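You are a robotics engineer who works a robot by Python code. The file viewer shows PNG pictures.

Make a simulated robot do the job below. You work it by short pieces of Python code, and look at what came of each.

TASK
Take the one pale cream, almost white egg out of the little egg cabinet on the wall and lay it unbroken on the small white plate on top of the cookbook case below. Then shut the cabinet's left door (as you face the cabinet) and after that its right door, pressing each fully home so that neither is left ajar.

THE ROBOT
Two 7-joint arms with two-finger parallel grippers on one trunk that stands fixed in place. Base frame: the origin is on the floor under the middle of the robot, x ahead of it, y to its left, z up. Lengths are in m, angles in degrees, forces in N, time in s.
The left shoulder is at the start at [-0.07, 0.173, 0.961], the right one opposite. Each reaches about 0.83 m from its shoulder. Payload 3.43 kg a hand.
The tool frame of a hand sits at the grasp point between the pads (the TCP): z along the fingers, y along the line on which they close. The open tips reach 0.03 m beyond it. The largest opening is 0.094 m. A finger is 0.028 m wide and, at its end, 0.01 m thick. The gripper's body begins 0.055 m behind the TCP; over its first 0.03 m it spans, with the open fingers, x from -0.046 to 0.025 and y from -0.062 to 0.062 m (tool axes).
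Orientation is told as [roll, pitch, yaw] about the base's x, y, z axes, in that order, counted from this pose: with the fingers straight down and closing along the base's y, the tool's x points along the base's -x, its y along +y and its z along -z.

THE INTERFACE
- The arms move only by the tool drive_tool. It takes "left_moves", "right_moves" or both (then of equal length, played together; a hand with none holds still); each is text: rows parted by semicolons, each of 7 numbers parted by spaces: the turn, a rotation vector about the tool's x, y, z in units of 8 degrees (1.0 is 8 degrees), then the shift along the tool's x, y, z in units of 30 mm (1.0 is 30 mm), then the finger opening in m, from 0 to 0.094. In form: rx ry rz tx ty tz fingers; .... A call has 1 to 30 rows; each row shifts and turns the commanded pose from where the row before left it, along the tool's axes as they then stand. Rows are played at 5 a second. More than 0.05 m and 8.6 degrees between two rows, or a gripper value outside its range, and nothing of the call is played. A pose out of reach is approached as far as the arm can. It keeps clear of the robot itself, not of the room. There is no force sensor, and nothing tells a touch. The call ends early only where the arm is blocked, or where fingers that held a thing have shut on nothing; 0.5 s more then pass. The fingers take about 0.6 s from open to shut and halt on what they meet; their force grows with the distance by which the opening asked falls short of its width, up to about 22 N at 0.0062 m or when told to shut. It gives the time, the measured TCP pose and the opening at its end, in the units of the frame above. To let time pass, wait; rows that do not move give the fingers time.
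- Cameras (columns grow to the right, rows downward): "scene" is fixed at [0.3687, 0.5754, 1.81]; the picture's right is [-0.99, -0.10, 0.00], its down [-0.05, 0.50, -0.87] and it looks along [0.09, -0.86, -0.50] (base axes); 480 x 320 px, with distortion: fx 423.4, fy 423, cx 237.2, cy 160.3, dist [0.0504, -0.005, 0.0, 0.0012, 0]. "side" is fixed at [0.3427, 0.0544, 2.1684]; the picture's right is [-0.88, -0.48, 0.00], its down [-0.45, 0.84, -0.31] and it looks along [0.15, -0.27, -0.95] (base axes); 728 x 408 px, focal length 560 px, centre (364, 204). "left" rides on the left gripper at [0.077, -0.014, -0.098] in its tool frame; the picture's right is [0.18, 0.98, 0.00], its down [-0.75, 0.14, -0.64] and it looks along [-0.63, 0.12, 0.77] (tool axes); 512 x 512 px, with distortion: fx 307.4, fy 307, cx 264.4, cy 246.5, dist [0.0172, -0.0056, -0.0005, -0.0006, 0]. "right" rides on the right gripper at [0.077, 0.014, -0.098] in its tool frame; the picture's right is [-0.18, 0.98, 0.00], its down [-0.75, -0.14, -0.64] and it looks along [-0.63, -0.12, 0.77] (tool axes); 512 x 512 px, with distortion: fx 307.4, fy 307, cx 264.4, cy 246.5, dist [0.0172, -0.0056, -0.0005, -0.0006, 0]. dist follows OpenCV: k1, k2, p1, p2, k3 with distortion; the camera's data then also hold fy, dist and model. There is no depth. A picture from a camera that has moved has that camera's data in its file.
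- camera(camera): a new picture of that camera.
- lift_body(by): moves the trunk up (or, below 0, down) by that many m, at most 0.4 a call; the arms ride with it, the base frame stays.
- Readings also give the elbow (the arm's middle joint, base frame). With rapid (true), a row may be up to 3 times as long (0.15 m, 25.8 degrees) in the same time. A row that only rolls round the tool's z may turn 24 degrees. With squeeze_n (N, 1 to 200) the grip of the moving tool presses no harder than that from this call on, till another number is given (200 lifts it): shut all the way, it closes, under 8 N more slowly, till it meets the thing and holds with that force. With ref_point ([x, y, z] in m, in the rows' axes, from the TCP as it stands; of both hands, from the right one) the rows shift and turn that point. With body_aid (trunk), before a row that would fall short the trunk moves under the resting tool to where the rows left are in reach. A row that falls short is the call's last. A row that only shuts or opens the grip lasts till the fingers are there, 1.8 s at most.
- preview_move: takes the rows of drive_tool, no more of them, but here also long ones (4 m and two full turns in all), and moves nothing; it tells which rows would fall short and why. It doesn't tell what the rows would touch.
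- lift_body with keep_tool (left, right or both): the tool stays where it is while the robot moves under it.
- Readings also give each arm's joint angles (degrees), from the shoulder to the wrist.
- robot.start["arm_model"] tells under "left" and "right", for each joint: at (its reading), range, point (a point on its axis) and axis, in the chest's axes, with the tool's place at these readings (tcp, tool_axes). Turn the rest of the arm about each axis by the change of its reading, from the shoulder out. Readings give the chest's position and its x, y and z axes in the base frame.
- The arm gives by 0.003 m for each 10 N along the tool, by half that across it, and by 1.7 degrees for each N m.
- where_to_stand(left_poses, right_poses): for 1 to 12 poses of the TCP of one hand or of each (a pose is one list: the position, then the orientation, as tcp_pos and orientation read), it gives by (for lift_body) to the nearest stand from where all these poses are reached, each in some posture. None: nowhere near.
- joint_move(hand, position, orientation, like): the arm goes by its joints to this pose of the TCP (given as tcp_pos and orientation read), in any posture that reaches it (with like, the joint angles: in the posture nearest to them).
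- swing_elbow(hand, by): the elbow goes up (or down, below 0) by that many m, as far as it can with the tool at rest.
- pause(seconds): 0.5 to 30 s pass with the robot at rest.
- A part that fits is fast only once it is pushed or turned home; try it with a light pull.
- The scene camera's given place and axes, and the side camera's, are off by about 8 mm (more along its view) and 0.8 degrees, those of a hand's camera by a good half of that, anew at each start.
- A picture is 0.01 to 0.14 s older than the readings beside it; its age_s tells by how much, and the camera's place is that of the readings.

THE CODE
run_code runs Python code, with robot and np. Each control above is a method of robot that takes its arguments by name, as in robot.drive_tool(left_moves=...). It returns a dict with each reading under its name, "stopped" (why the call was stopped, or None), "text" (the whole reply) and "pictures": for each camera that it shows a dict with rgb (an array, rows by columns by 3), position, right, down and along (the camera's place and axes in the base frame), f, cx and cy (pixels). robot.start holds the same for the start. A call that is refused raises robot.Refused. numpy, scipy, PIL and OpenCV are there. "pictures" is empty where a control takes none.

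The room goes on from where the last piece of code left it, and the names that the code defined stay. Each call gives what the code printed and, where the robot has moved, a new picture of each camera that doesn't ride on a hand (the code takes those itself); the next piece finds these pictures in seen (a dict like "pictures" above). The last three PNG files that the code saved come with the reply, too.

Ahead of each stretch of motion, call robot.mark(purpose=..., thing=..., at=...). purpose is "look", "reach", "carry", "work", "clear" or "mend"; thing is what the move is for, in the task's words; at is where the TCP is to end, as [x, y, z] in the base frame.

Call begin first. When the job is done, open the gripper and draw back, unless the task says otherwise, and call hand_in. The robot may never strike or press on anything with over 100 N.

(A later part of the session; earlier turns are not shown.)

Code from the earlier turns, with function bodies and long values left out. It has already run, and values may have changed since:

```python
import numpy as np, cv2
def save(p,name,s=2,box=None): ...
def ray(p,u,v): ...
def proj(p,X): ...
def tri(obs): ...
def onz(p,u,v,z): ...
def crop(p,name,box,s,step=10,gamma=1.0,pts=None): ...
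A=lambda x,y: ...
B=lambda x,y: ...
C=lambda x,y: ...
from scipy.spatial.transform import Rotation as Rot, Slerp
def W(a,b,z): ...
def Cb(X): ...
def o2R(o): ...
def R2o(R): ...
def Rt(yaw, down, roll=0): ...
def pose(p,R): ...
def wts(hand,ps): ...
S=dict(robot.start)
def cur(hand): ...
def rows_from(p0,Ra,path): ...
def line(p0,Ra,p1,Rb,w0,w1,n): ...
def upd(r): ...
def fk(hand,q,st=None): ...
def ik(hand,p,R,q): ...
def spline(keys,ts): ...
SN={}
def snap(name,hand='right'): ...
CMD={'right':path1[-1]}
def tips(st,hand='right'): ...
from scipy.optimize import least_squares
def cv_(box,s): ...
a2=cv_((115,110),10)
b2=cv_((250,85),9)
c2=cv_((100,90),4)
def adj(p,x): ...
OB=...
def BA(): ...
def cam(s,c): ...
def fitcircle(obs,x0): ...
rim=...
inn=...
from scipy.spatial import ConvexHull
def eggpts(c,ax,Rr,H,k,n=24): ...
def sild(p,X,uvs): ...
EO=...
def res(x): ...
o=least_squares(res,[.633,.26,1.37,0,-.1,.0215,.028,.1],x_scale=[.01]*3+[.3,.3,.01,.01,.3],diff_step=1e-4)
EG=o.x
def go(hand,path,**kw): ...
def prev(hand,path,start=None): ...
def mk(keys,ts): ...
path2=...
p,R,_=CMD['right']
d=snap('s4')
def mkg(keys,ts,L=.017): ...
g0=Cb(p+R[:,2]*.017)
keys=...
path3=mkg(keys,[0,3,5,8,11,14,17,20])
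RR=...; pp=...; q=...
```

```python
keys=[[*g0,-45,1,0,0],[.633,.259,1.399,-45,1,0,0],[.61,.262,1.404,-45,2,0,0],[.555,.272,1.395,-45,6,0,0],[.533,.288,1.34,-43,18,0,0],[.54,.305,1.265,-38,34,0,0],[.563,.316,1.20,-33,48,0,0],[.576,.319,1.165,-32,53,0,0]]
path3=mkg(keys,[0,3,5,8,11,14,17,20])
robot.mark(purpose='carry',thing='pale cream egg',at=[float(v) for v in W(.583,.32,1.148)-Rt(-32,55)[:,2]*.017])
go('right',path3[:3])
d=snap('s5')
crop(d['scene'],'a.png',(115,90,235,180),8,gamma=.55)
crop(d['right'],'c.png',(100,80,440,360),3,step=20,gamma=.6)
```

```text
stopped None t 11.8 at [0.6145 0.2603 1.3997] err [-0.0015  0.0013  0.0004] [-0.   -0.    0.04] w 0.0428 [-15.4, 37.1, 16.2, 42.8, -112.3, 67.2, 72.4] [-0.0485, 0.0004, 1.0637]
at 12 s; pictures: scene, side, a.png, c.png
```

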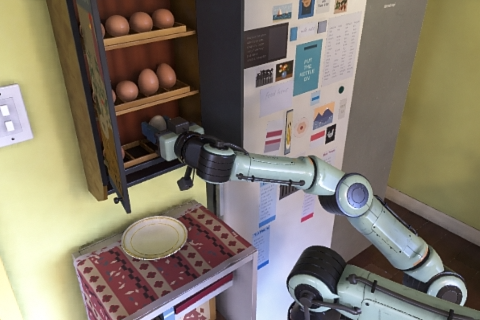

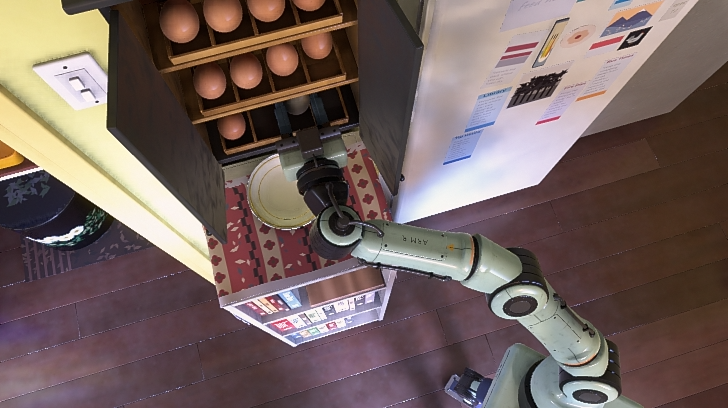

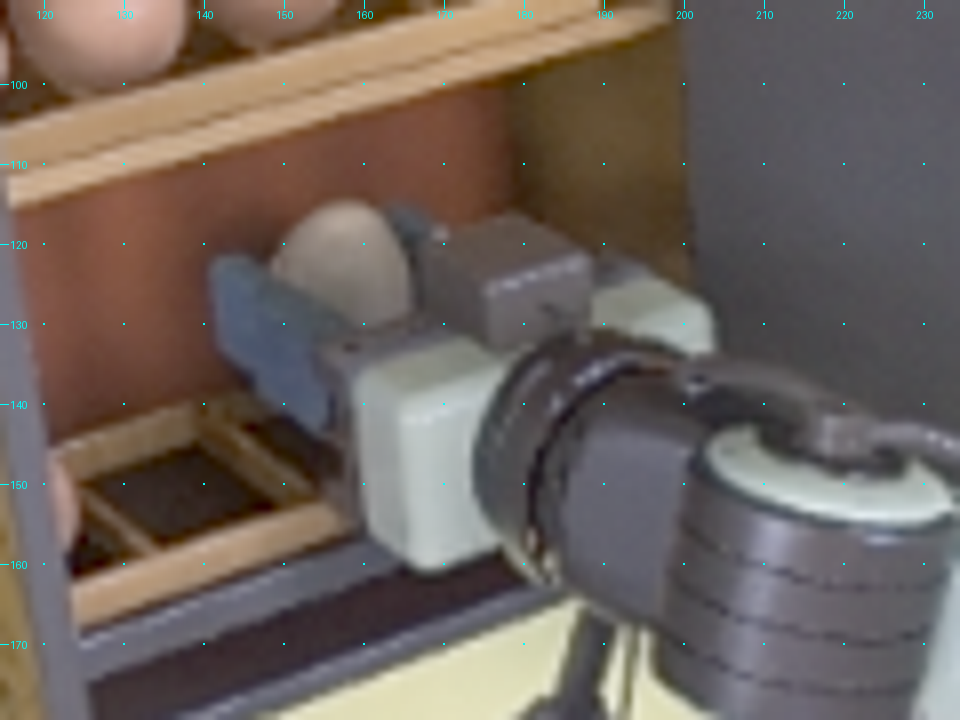

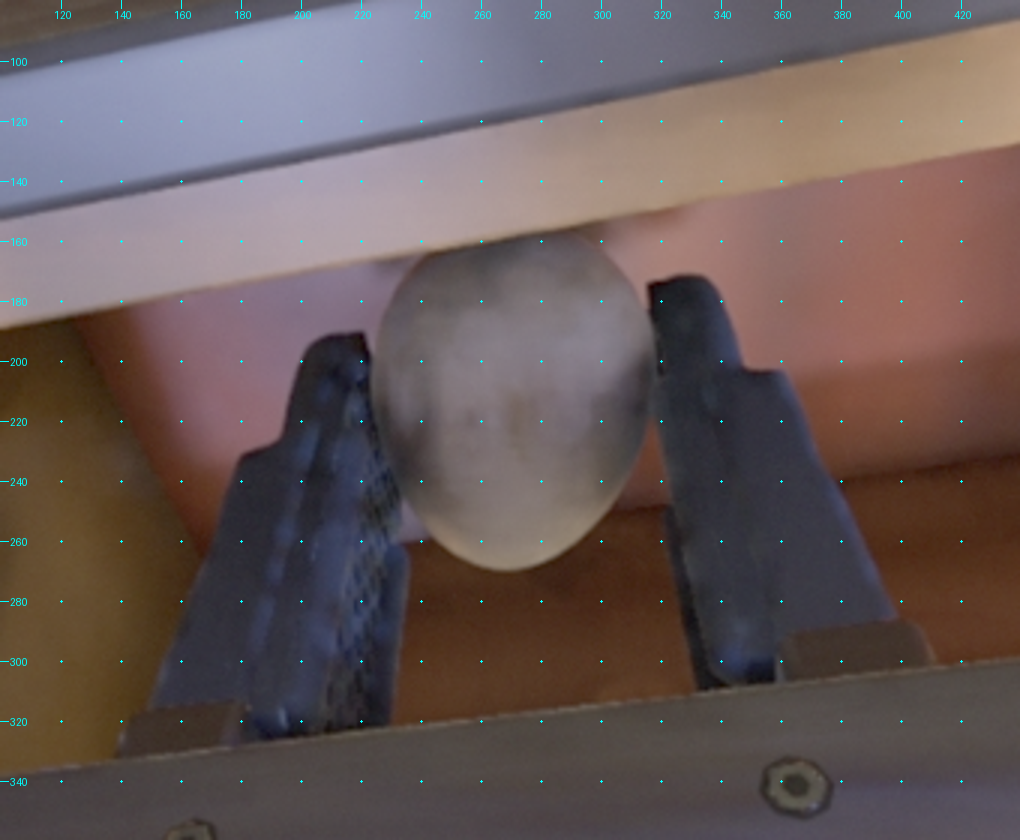

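```python
print(prev('right',path3[3:]))
go('right',path3[3:])
d=snap('s6')
crop(d['scene'],'a.png',(110,170,230,270),9,gamma=.7)
crop(d['side'],'b.png',(235,140,365,250),8,gamma=.7)
crop(d['right'],'c.png',(20,40,512,340),3,step=20,gamma=.7)
```

```text
every row is in reach
stopped None t 15.7 at [0.5652 0.3171 1.1802] err [-0.0008  0.0004  0.0016] [ 0.04 -0.4   0.32] w 0.0428 [-7.8, 47.5, 31.2, 37.0, -72.6, 80.8, 52.4] [-0.0485, 0.0004, 1.0636]
at 16 s; pictures: scene, side, a.png, b.png, c.png
```

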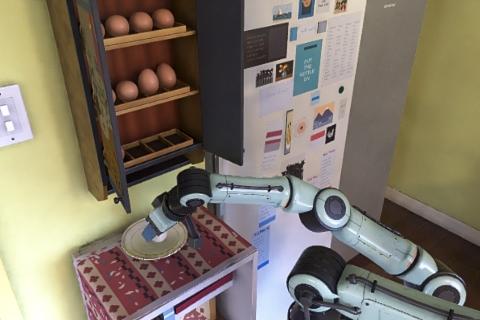

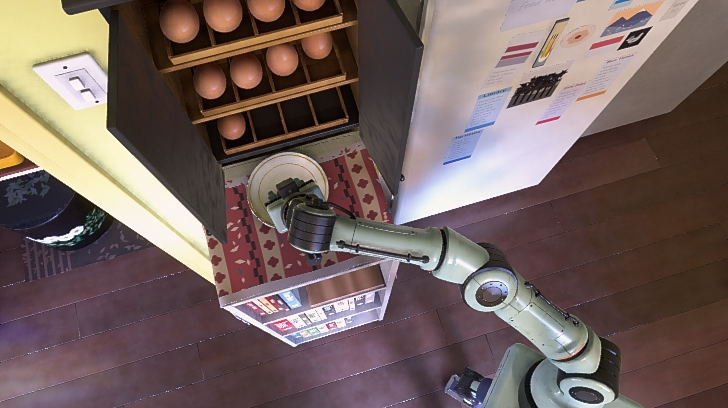

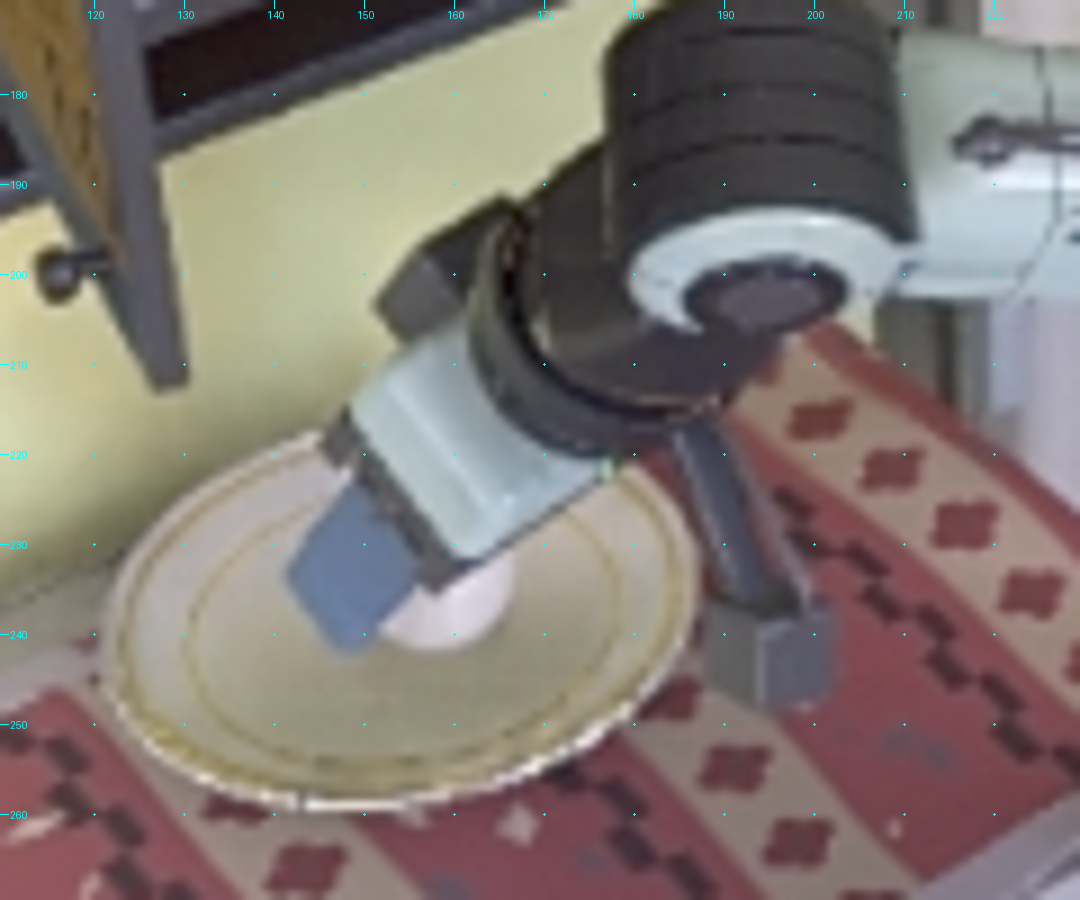

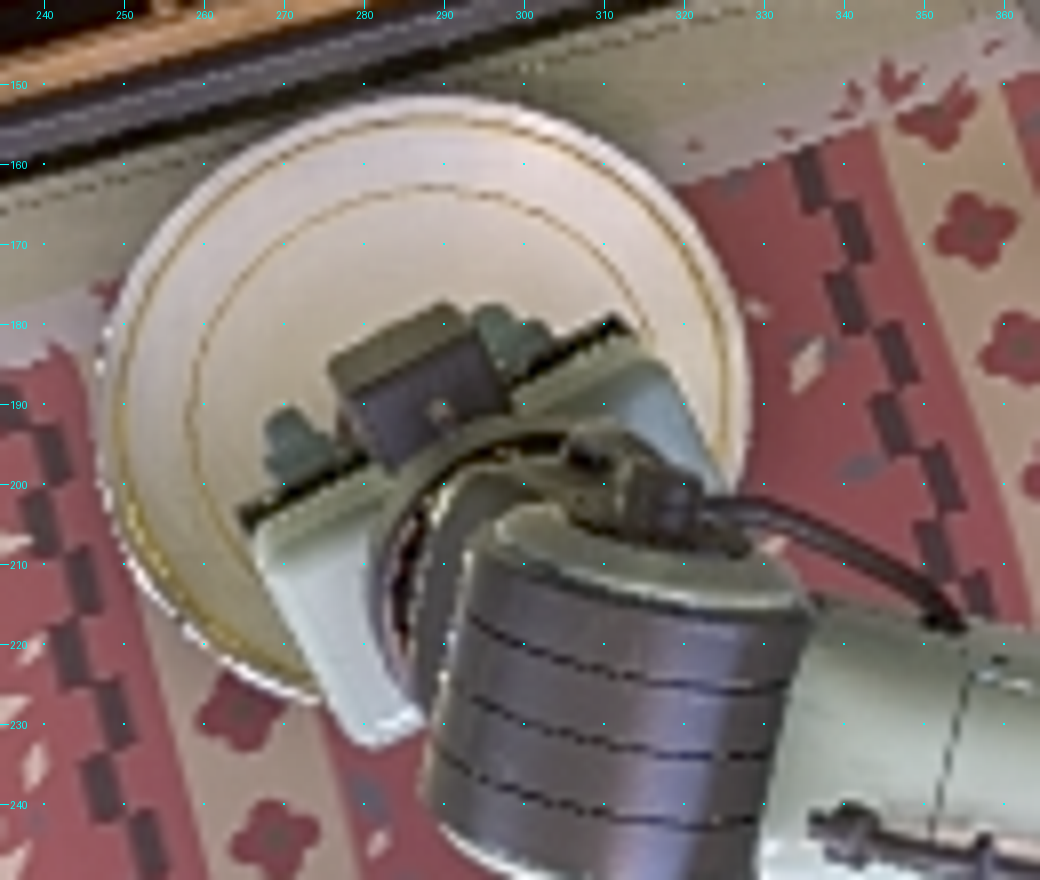

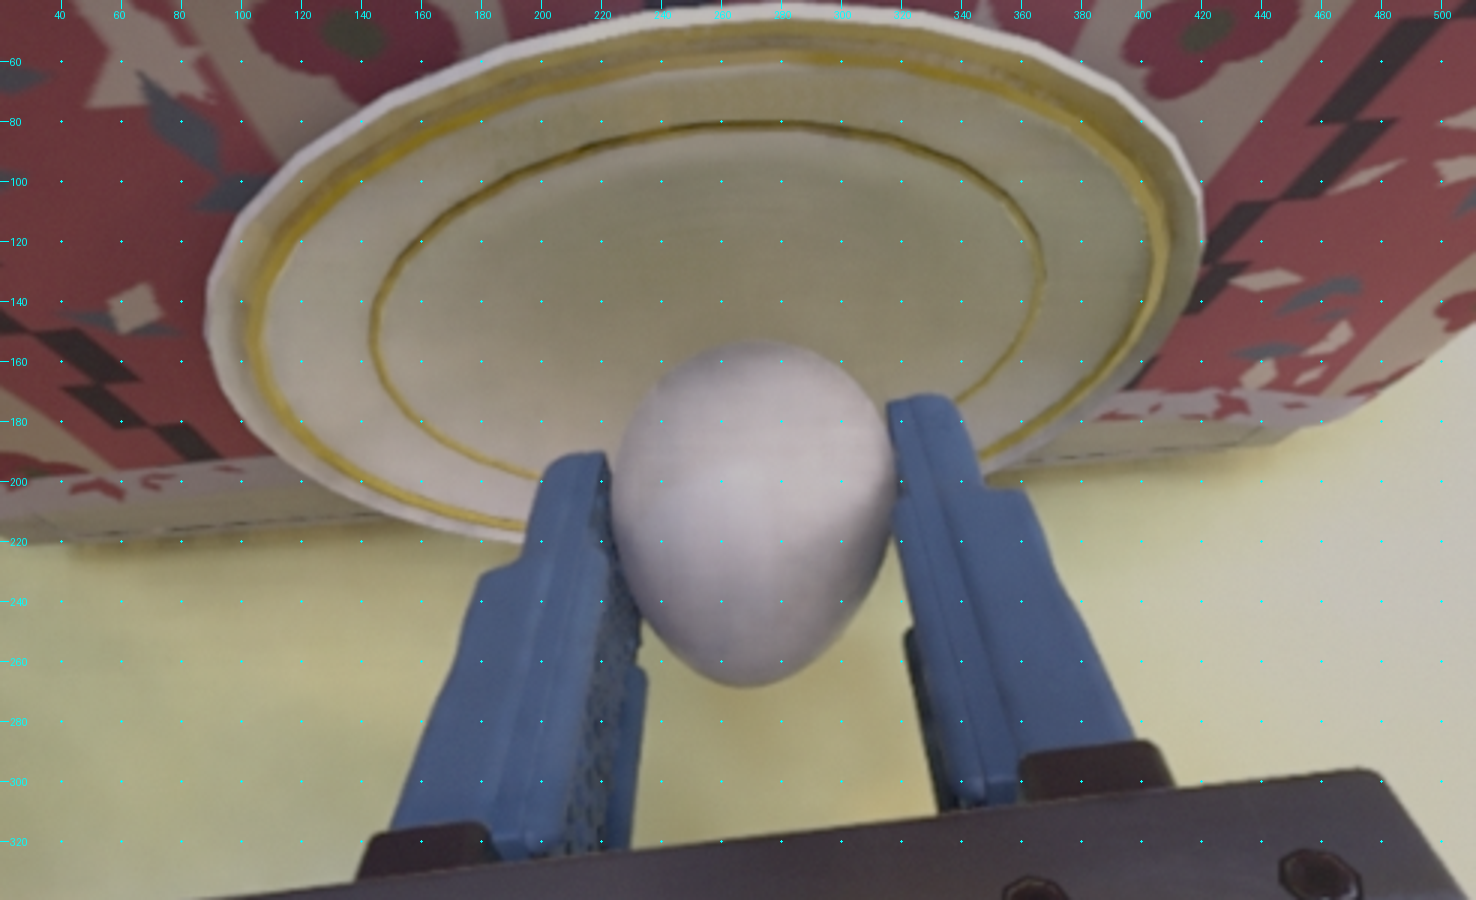

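```python
c6=cv_((20,40),3);a6=cv_((110,170),9)
OB['d1'].append(('s6','right',c6(137,310)))
OB['d2'].append(('s6','right',c6(1265,280)))
OB['f8']=[('s0','scene',C(789,452)),('s0','side',B(930,929)),('s6','right',c6(352,35))]
OB['f9']=[('s0','scene',C(503,521)),('s0','side',B(717,980)),('s6','right',c6(1206,29))]
OB['tray0 FR top'].append(('s3','right',cv_((0,0),2.2)(158,594)))
CAM,T2=BA()
for k in T2: print(k,Cb(T2[k]))
rim2=rim+[('s6','right',c6(*u)) for u in [(204,320),(240,215),(390,92),(570,28),(780,2),(1040,48),(1170,140),(1206,240),(1150,365),(1050,455),(500,540),(330,487),(235,400)]]
inn2=inn+[('s6','right',c6(*u)) for u in [(373,335),(400,260),(500,180),(640,135),(770,124),(900,141),(1005,195),(1044,270),(1020,345),(965,398),(530,475),(420,415)]]
RIM=fitcircle(rim2,[.59,.32,1.135,.08]);INN=fitcircle(inn2,[.59,.32,1.13,.06])
EO6=[('s6','right',[c6(*u) for u in [(757,339),(690,356),(635,410),(612,490),(622,570),(660,640),(705,678),(750,688),(800,672),(850,615),(885,545),(897,470),(878,405),(825,355)]]),
('s6','scene',[a6(*u) for u in [(435,650),(395,638),(480,637),(508,605),(514,575)]])]
p6,R6=cur('right')
st=SN['s4']['S'];p4,R4=np.array(st['right_tcp_pos']),o2R(st['right_orientation'])
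o=least_squares(lambda x:np.concatenate([sild(cam(s,c),eggpts(W(*x[:3]),W(x[3],x[4],1),*x[5:8]),u) for s,c,u in EO]),EG,x_scale=[.01]*3+[.3,.3,.01,.01,.3],diff_step=1e-4);EG=o.x;print(EG)
ct=R4.T@(W(*EG[:3])-p4);at=R4.T@W(EG[3],EG[4],1);print(ct,at)
def res(x):
    X=eggpts(x[:3],np.array([-1,x[3],x[4]]),*x[5:8],n=40)@R6.T+p6
    return np.concatenate([sild(cam(s,c),X,u) for s,c,u in EO6]+[(x[:3]-[ct[0],0,ct[2]])/.002,(x[3:5]-at[1:])/.15,(x[5:]-[.0212,EG[6],EG[7]])/[.0005,.0005,.03]])
o=least_squares(res,np.r_[ct,at[1:],EG[5:]],x_scale=[.01]*3+[.3,.3,.01,.01,.3]);EH=o.x;print(EH,np.abs(o.fun).max())
Xt=eggpts(EH[:3],np.array([-1,EH[3],EH[4]]),*EH[5:8],n=40)
X=Cb(Xt@R6.T+p6);print('lowest',X[X[:,2].argmin()],'tips',Cb(tips(S)))
```

```text
cost 448.6409661693973 max 15.149964653832512
[[ 0.0009 -0.0078 -0.0017 -0.0113  0.005   0.004 ]
 [-0.0079  0.0129  0.0137  0.0156  0.0082  0.0201]
 [-0.0015 -0.0068 -0.0077 -0.0198 -0.0064 -0.    ]] [0.0004 0.0015 0.0016]
egg [0.6357 0.2576 1.3688]
tray0 FR top [0.6009 0.1867 1.3531]
tray1 FR top [0.5981 0.1884 1.4876]
tray2 FR top [0.5969 0.1891 1.6143]
tray0 div2 front [0.6035 0.2872 1.3539]
tray0 div1 front [0.6053 0.3369 1.3525]
tray0 div3 front [0.6033 0.2375 1.3532]
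Ldoor bottom outer [0.467  0.4239 1.3345]
Rdoor bottom outer [0.462  0.1569 1.3355]
Lknob [0.48   0.4377 1.3619]
flower1 [0.6091 0.1729 1.1125]
flower2 [0.4734 0.1765 1.1146]
flower3 [0.4756 0.3806 1.1134]
flower4 [0.4706 0.2784 1.1131]
flower5 [0.4777 0.4826 1.1114]
f6 [0.576  0.1705 1.1122]
f7 [0.5417 0.1697 1.1117]
d1 [0.5865 0.2219 1.1094]
d2 [0.5953 0.4292 1.1136]
f8 [0.4991 0.2833 1.14  ]
f9 [0.5236 0.3765 1.1192]
[0.5951 0.3185 1.1309 0.0828] 8.137557183651028
[0.5975 0.3184 1.122  0.0604] 7.057817660503902
[ 0.6374  0.2573  1.3695  0.0082 -0.2583  0.0211  0.0281  0.1199]
[ 0.0036 -0.0022  0.0185] [-1.0002 -0.2576 -0.0093]
[ 0.0058  0.0009  0.0206 -0.2864 -0.1838  0.0214  0.0283  0.1455] 2.8159298707049345
lowest [0.5671 0.3209 1.1342] tips [[0.5985 0.3028 1.1648]
 [0.5768 0.2979 1.1478]
 [0.5891 0.3445 1.1649]
 [0.5674 0.3397 1.1479]]
at 16 s; pictures: none, as the robot has not moved
```

```python
del OB['f8'],OB['f9']
CAM,T2=BA()
for k in T2: print(k,Cb(T2[k]))
RIM=fitcircle(rim2,[.59,.32,1.135,.08]);INN=fitcircle(inn2,[.59,.32,1.13,.06])
o=least_squares(lambda x:np.concatenate([sild(cam(s,c),eggpts(W(*x[:3]),W(x[3],x[4],1),*x[5:8]),u) for s,c,u in EO]),EG,x_scale=[.01]*3+[.3,.3,.01,.01,.3],diff_step=1e-4);EG=o.x;print(EG)
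ct=R4.T@(W(*EG[:3])-p4);at=R4.T@W(EG[3],EG[4],1);print(ct,at)
o=least_squares(res,np.r_[ct,at[1:],EG[5:]],x_scale=[.01]*3+[.3,.3,.01,.01,.3]);EH=o.x;print(EH,np.abs(o.fun).max())
Xt=eggpts(EH[:3],np.array([-1,EH[3],EH[4]]),*EH[5:8],n=40)
X=Cb(Xt@R6.T+p6);print('lowest',X[X[:,2].argmin()],'tips',Cb(tips(S)))
```

```text
cost 9.40914067262366 max 1.2059754460284569
[[ 0.0072 -0.0048 -0.0078 -0.0085 -0.0002 -0.0022]
 [-0.0022  0.001   0.0072  0.0002  0.004   0.0013]
 [-0.0022 -0.0023 -0.0023  0.0026 -0.0028 -0.001 ]] [-0.0005  0.0005 -0.0004]
egg [0.6327 0.2598 1.3695]
tray0 FR top [0.5997 0.1892 1.3549]
tray1 FR top [0.5998 0.1892 1.4868]
tray2 FR top [0.5995 0.1894 1.6151]
tray0 div2 front [0.6001 0.289  1.3544]
tray0 div1 front [0.6011 0.3391 1.353 ]
tray0 div3 front [0.6007 0.2391 1.3537]
Ldoor bottom outer [0.4615 0.4246 1.3341]
Rdoor bottom outer [0.4613 0.1551 1.3345]
Lknob [0.4748 0.4387 1.3614]
flower1 [0.6025 0.176  1.1163]
flower2 [0.4683 0.1765 1.1162]
flower3 [0.4666 0.3816 1.1164]
flower4 [0.4636 0.2789 1.1153]
flower5 [0.4665 0.4838 1.1156]
f6 [0.5694 0.1736 1.1174]
f7 [0.5351 0.173  1.1183]
d1 [0.5815 0.2258 1.1144]
d2 [0.5927 0.4277 1.1144]
[0.5929 0.3188 1.1318 0.0803] 5.143995140894184
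[0.5937 0.3186 1.1244 0.0579] 2.5065433716410443
[ 0.636   0.258   1.3684 -0.0099 -0.2616  0.0209  0.0294  0.1262]
[ 0.0048 -0.0015  0.0171] [-0.9999 -0.2609 -0.0273]
[ 0.0036  0.0001  0.0195 -0.2731  0.0447  0.0206  0.0291  0.1522] 1.4604643079561583
lowest [0.5661 0.3195 1.1377] tips [[0.5985 0.3028 1.1648]
 [0.5768 0.2979 1.1478]
 [0.5891 0.3445 1.1649]
 [0.5674 0.3397 1.1479]]
at 16 s; pictures: none, as the robot has not moved
```

```python
pc,Rc,_=CMD['right']; off=p6-pc
Rf=Rt(-32,56); gf=W(.584,.319,1.15); pf=gf-Rf[:,2]*.017
low=(Xt@Rf.T+pf)[:,2].min()+0.001
gz=1.15+(1.1208-low); print(gz)
path4=mkg([[.576,.319,1.165,-32,53,0,0],[.583,.319,gz+.006,-32,55.5,0,0],[.584,.319,gz+.002,-32,56,0,0],[.584,.319,gz,-32,56,0,0]],[0,2,4,6])
t=prev('right',path4);print(t)
if 'every row' in t:
    go('right',path4)
    d=snap('s7')
    p7,R7=cur('right');X=Cb(Xt@R7.T+p7);print('lowest',X[X[:,2].argmin()])
    crop(d['scene'],'a.png',(110,170,230,270),7,gamma=.7)
    crop(d['right'],'c.png',(20,40,512,340),3,step=20,gamma=.7,pts=EO6[0][2])
```

```text
1.148238889890796
every row is in reach
stopped None t 17.2 at [0.5754 0.3193 1.1632] err [0.0006 0.0024 0.0009] [-0.3 -0.2 -0. ] w 0.0428 [-8.0, 51.7, 31.6, 29.2, -70.9, 82.6, 47.4] [-0.0484, 0.0004, 1.0636]
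lowest [0.5761 0.3223 1.1207]
at 17 s; pictures: scene, side, a.png, c.png
```

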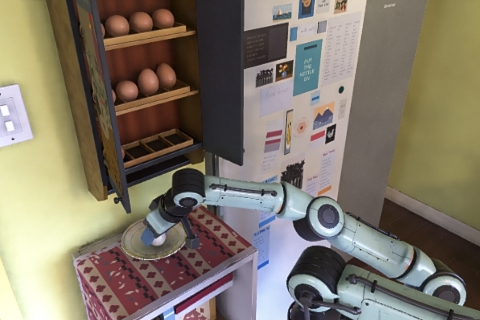

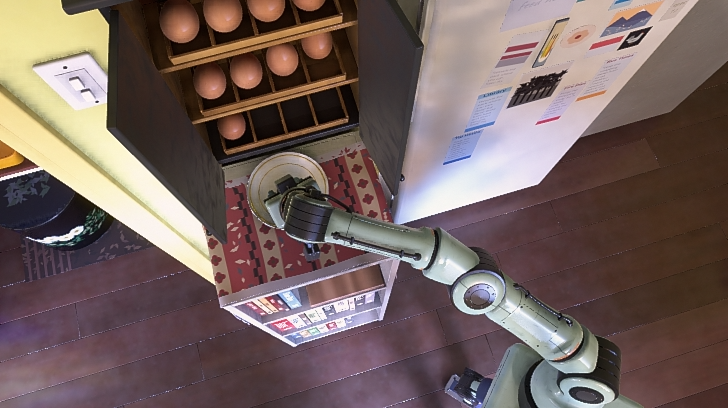

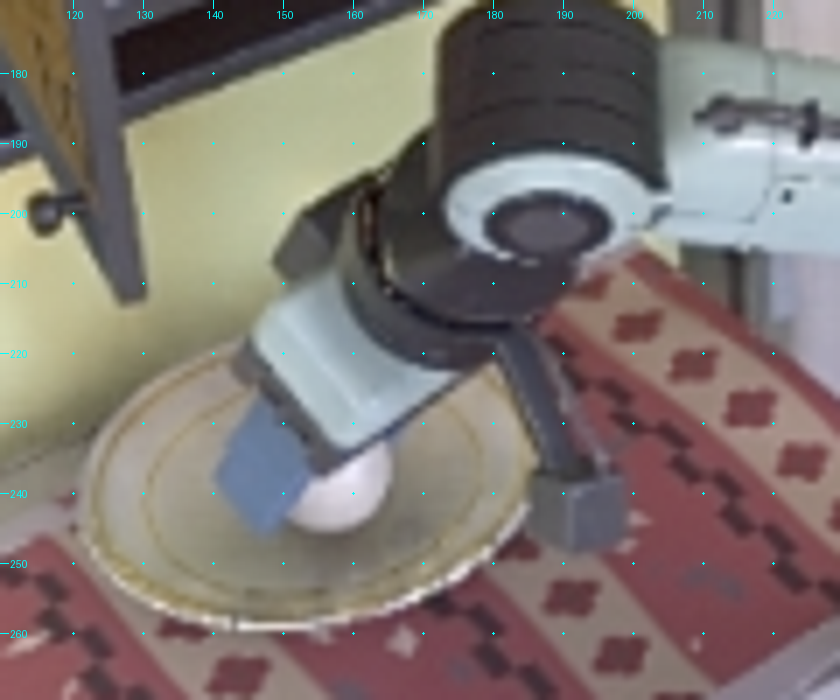

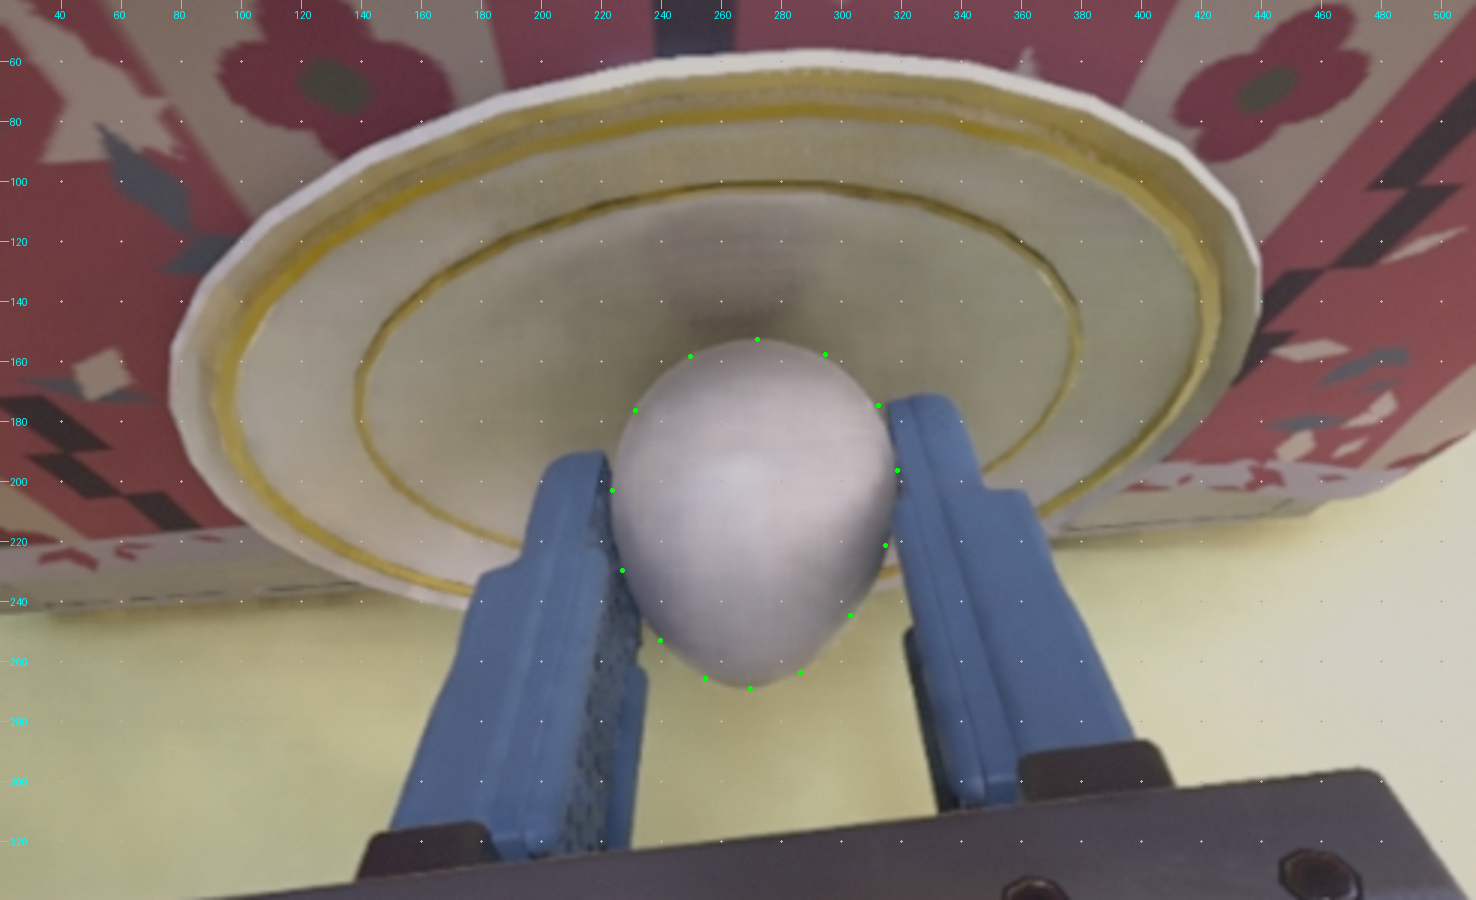

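```python
inn7=[('s7','right',c6(*u)) for u in [(358,405),(385,335),(500,243),(640,197),(790,185),(920,202),(1030,255),(1078,335),(1055,410),(990,470),(510,545),(410,495)]]
fitcircle([o for o in inn2 if o[1]=='right']+inn7,[.59,.32,1.13,.06])
for obs in [[('s6',352,35),('s7',335,87)],[('s6',1206,29),('s7',1267,88)]]:
    print(Cb(tri([(cam(s,'right'),*c6(u,v)) for s,u,v in obs]+[(cam('s0','side'),*(B(915,862) if obs[0][1]<500 else B(702,915)))])[0]))
p,R,_=CMD['right']
go('right',[(p-[0,0,.0008],R,0),(p-[0,0,.0015],R,0)])
d=snap('s8')
p7,R7=cur('right');X=Cb(Xt@R7.T+p7);print('lowest',X[X[:,2].argmin()])
crop(d['right'],'c.png',(180,100,360,290),5,step=20,gamma=.7,pts=EO6[0][2])
crop(SN['s7']['right'],'b.png',(180,100,360,290),5,step=20,gamma=.7,pts=EO6[0][2])
```

```text
[0.5961 0.3194 1.1226 0.0587] 1.7221399897466432
[0.532  0.275  1.1129]
[0.5345 0.3806 1.1138]
stopped None t 18.1 at [0.5754 0.3188 1.161 ] err [0.0007 0.0019 0.0002] [-0.3 -0.2 -0. ] w 0.0428 [-7.7, 51.4, 31.6, 30.2, -70.8, 82.3, 48.0] [-0.0485, 0.0004, 1.0636]
lowest [0.5762 0.3218 1.1185]
at 18 s; pictures: scene, side, c.png, b.png
```

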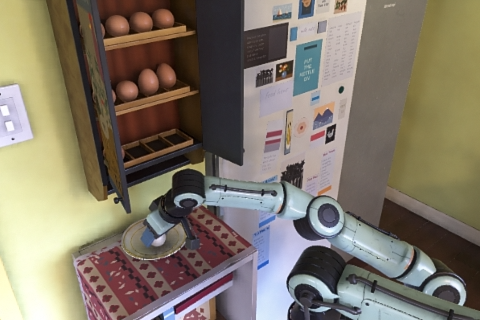

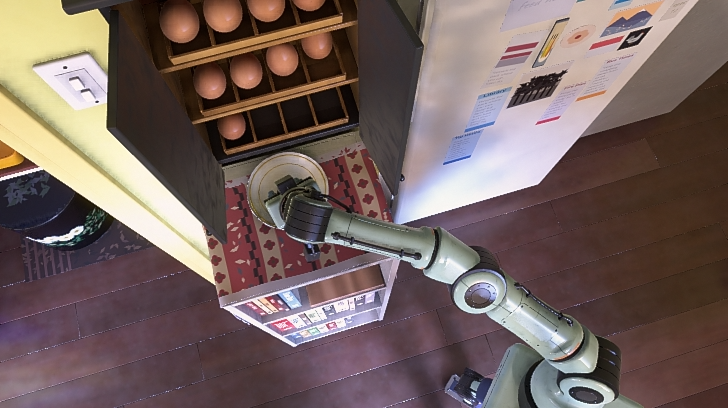

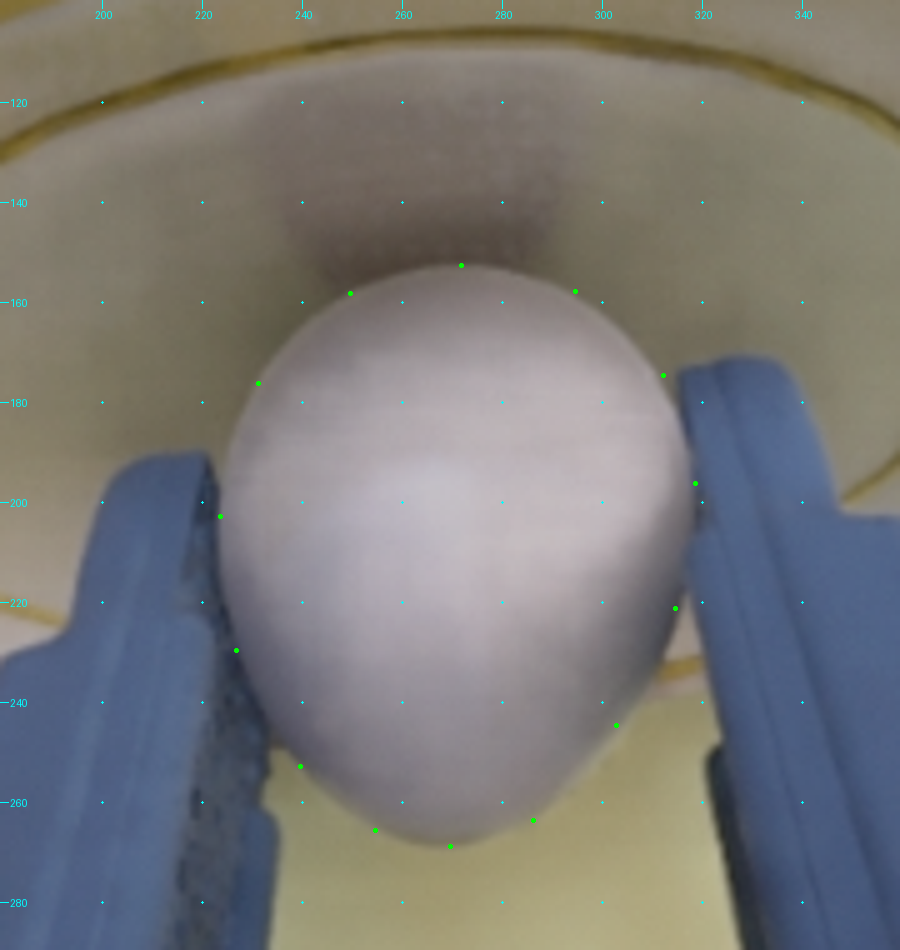

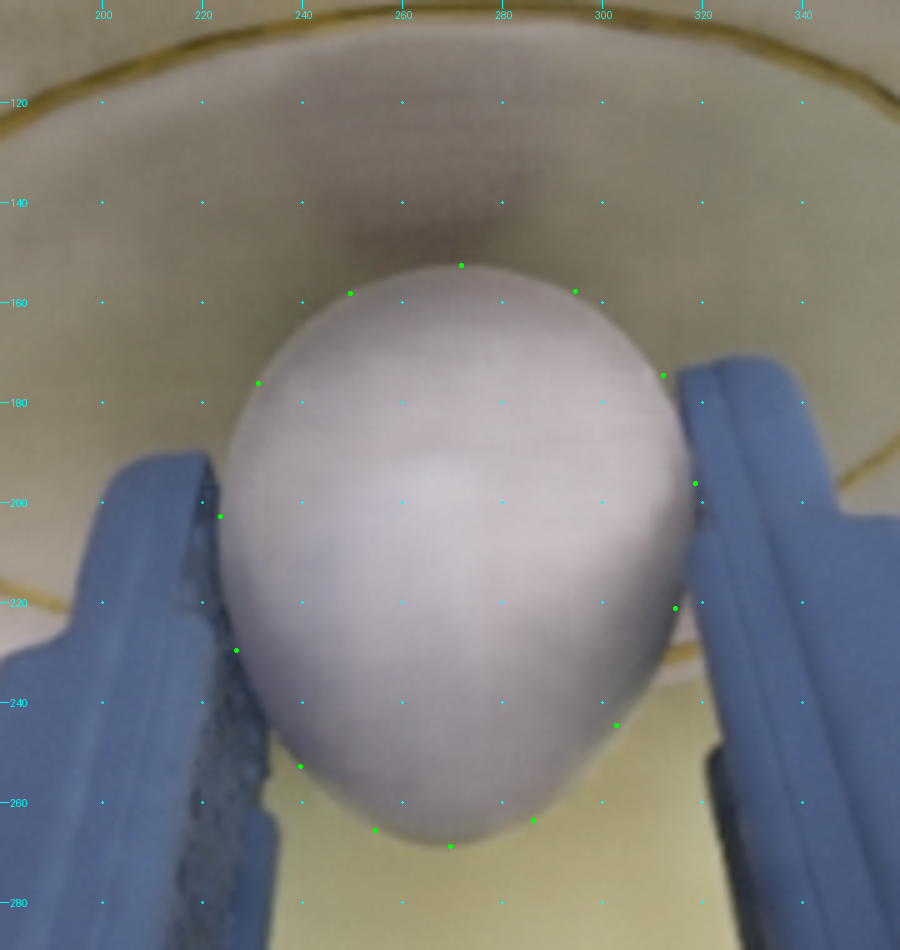

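```python
p,R,_=CMD['right']
robot.mark(purpose='clear',thing='pale cream egg',at=[float(v) for v in p])
go('right',[(p,R,.046),(p,R,.05),(p,R,.055),(p,R,.062)])
d=snap('s9')
crop(d['scene'],'a.png',(110,170,230,270),7,gamma=.7)
crop(d['right'],'c.png',(20,40,512,340),3,step=20,gamma=.7)
```

```text
stopped None t 19.0 at [0.5756 0.3186 1.1611] err [0.0008 0.0018 0.0003] [-0.3 -0.2 -0. ] w 0.0617 [-7.7, 51.4, 31.6, 30.3, -70.8, 82.2, 48.0] [-0.0485, 0.0004, 1.0636]
at 19 s; pictures: scene, side, a.png, c.png
```

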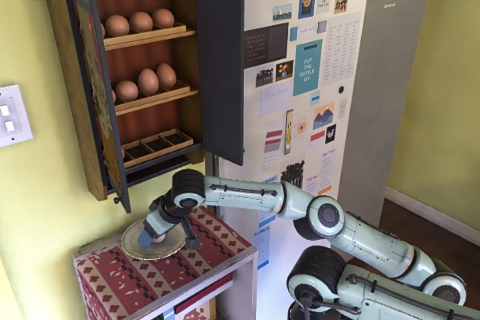

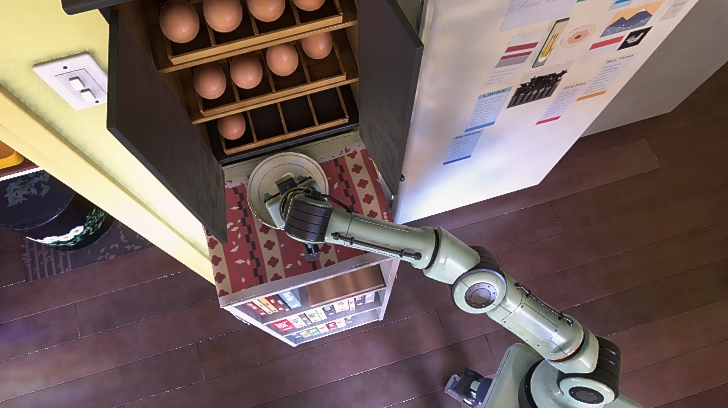

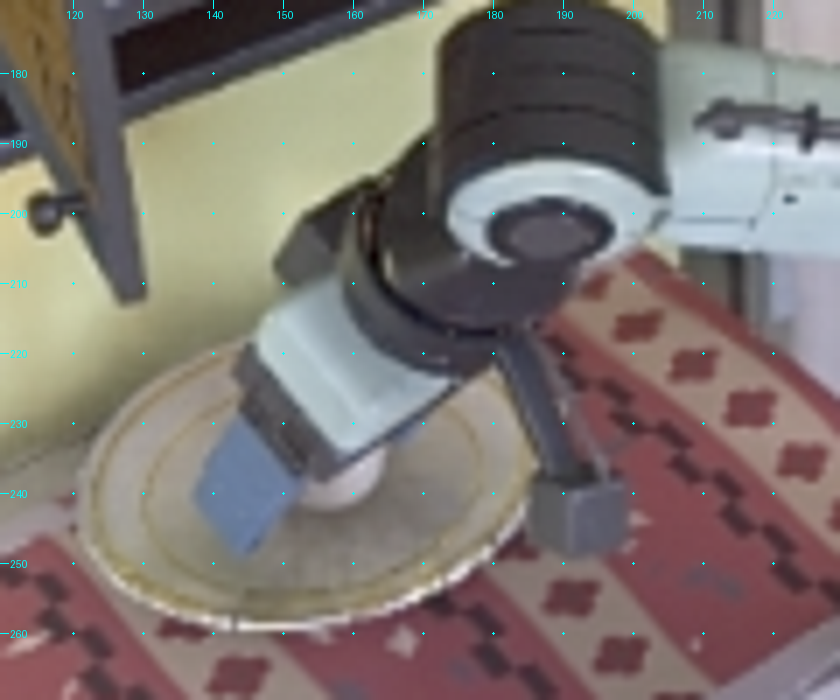

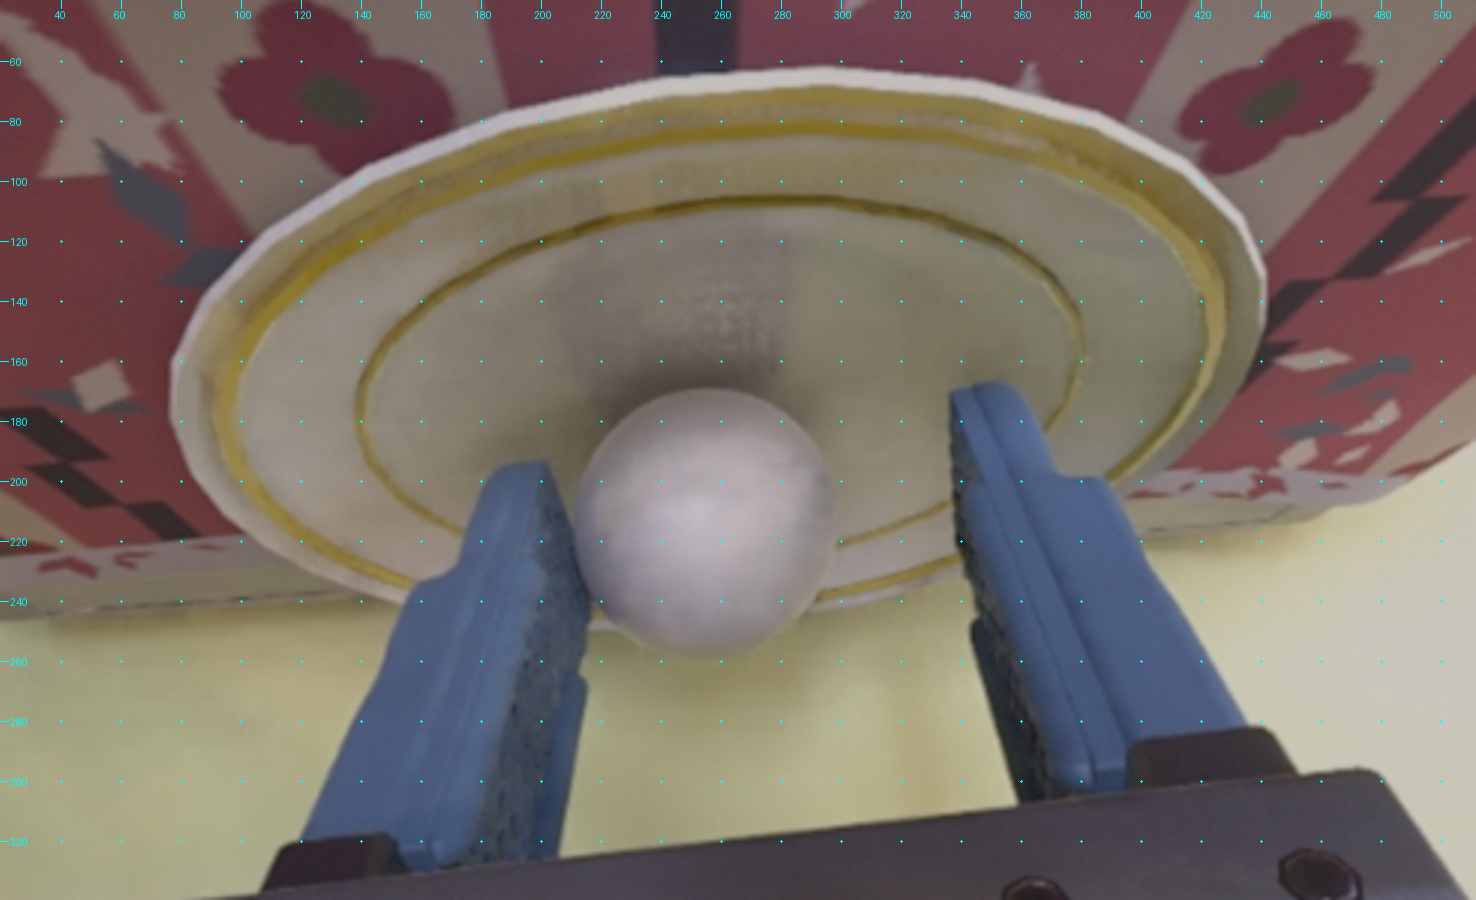

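```python
def fitline(obs):
    A_=[];b_=[]
    for s,c,uv in obs:
        o,r=ray(cam(s,c),*uv);o=Cb(o);r=Cb(r);n=np.array([r[2],-r[0]]);n/=np.linalg.norm(n);A_.append(n);b_.append(n@o[[0,2]])
    x=np.linalg.lstsq(np.array(A_),np.array(b_),rcond=None)[0];print(x,np.array(A_)@x-b_)
h=cv_((0,0),2);h3=cv_((0,0),2.2);h5=cv_((100,80),3)
fitline([('s2','right',h(165,277)),('s2','right',h(1020,107)),('s3','right',h3(5,576)),('s3','right',h3(1120,401)),('s5','right',h5(5,218)),('s5','right',h5(1015,21)),('s0','side',B(1070,494)),('s0','side',B(520,643))])
print('L top hinge/outer')
def closest_vertical(p,uv,ab):
    o,r=ray(p,*uv);o=Cb(o);r=Cb(r);t=(np.array(ab)-o[:2])@r[:2]/(r[:2]@r[:2]);return o+t*r
sd=cam('s0','side')
tl=closest_vertical(sd,B(86,511),Cb(T2['Ldoor bottom outer'])[:2]);tr=closest_vertical(sd,B(1322,188),Cb(T2['Rdoor bottom outer'])[:2]);print(tl,tr)
zt=(tl[2]+tr[2])/2
for u in [(68,510),(103,511),(81,41),(113,42),(1310,193),(1335,183),(1170,0),(1200,0)]: print(u,Cb(onz(sd,*B(*u),zt)))
print('R bottom hinge',Cb(tri([(cam('s2','right'),*h(138,260)),(cam('s0','scene'),*A(716,747)),(sd,*B(1080,540))])[0]))
print('L bottom hinge',Cb(onz(sd,*B(535,690),1.334)))
crop(SN['s2']['right'],'a.png',(0,60,160,220),6,step=20,gamma=.5)
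crop(SN['s0']['side'],'b.png',(90,0,250,260),4,step=20,gamma=.5)
```

```text
[0.5919 1.3419] [-0.0001  0.0002 -0.     -0.0004  0.      0.0002  0.     -0.0002]
L top hinge/outer
[0.4614 0.4248 1.735 ] [0.4605 0.1536 1.7372]
(68, 510) [0.4621 0.4279 1.7361]
(103, 511) [0.4598 0.421  1.7361]
(81, 41) [0.5764 0.4076 1.7361]
(113, 42) [0.5741 0.4008 1.7361]
(1310, 193) [0.4607 0.1562 1.7361]
(1335, 183) [0.4616 0.1501 1.7361]
(1170, 0) [0.5175 0.1707 1.7361]
(1200, 0) [0.5156 0.1642 1.7361]
R bottom hinge [0.5752 0.1766 1.3334]
L bottom hinge [0.5742 0.4011 1.334 ]
at 19 s; pictures: a.png, b.png
```

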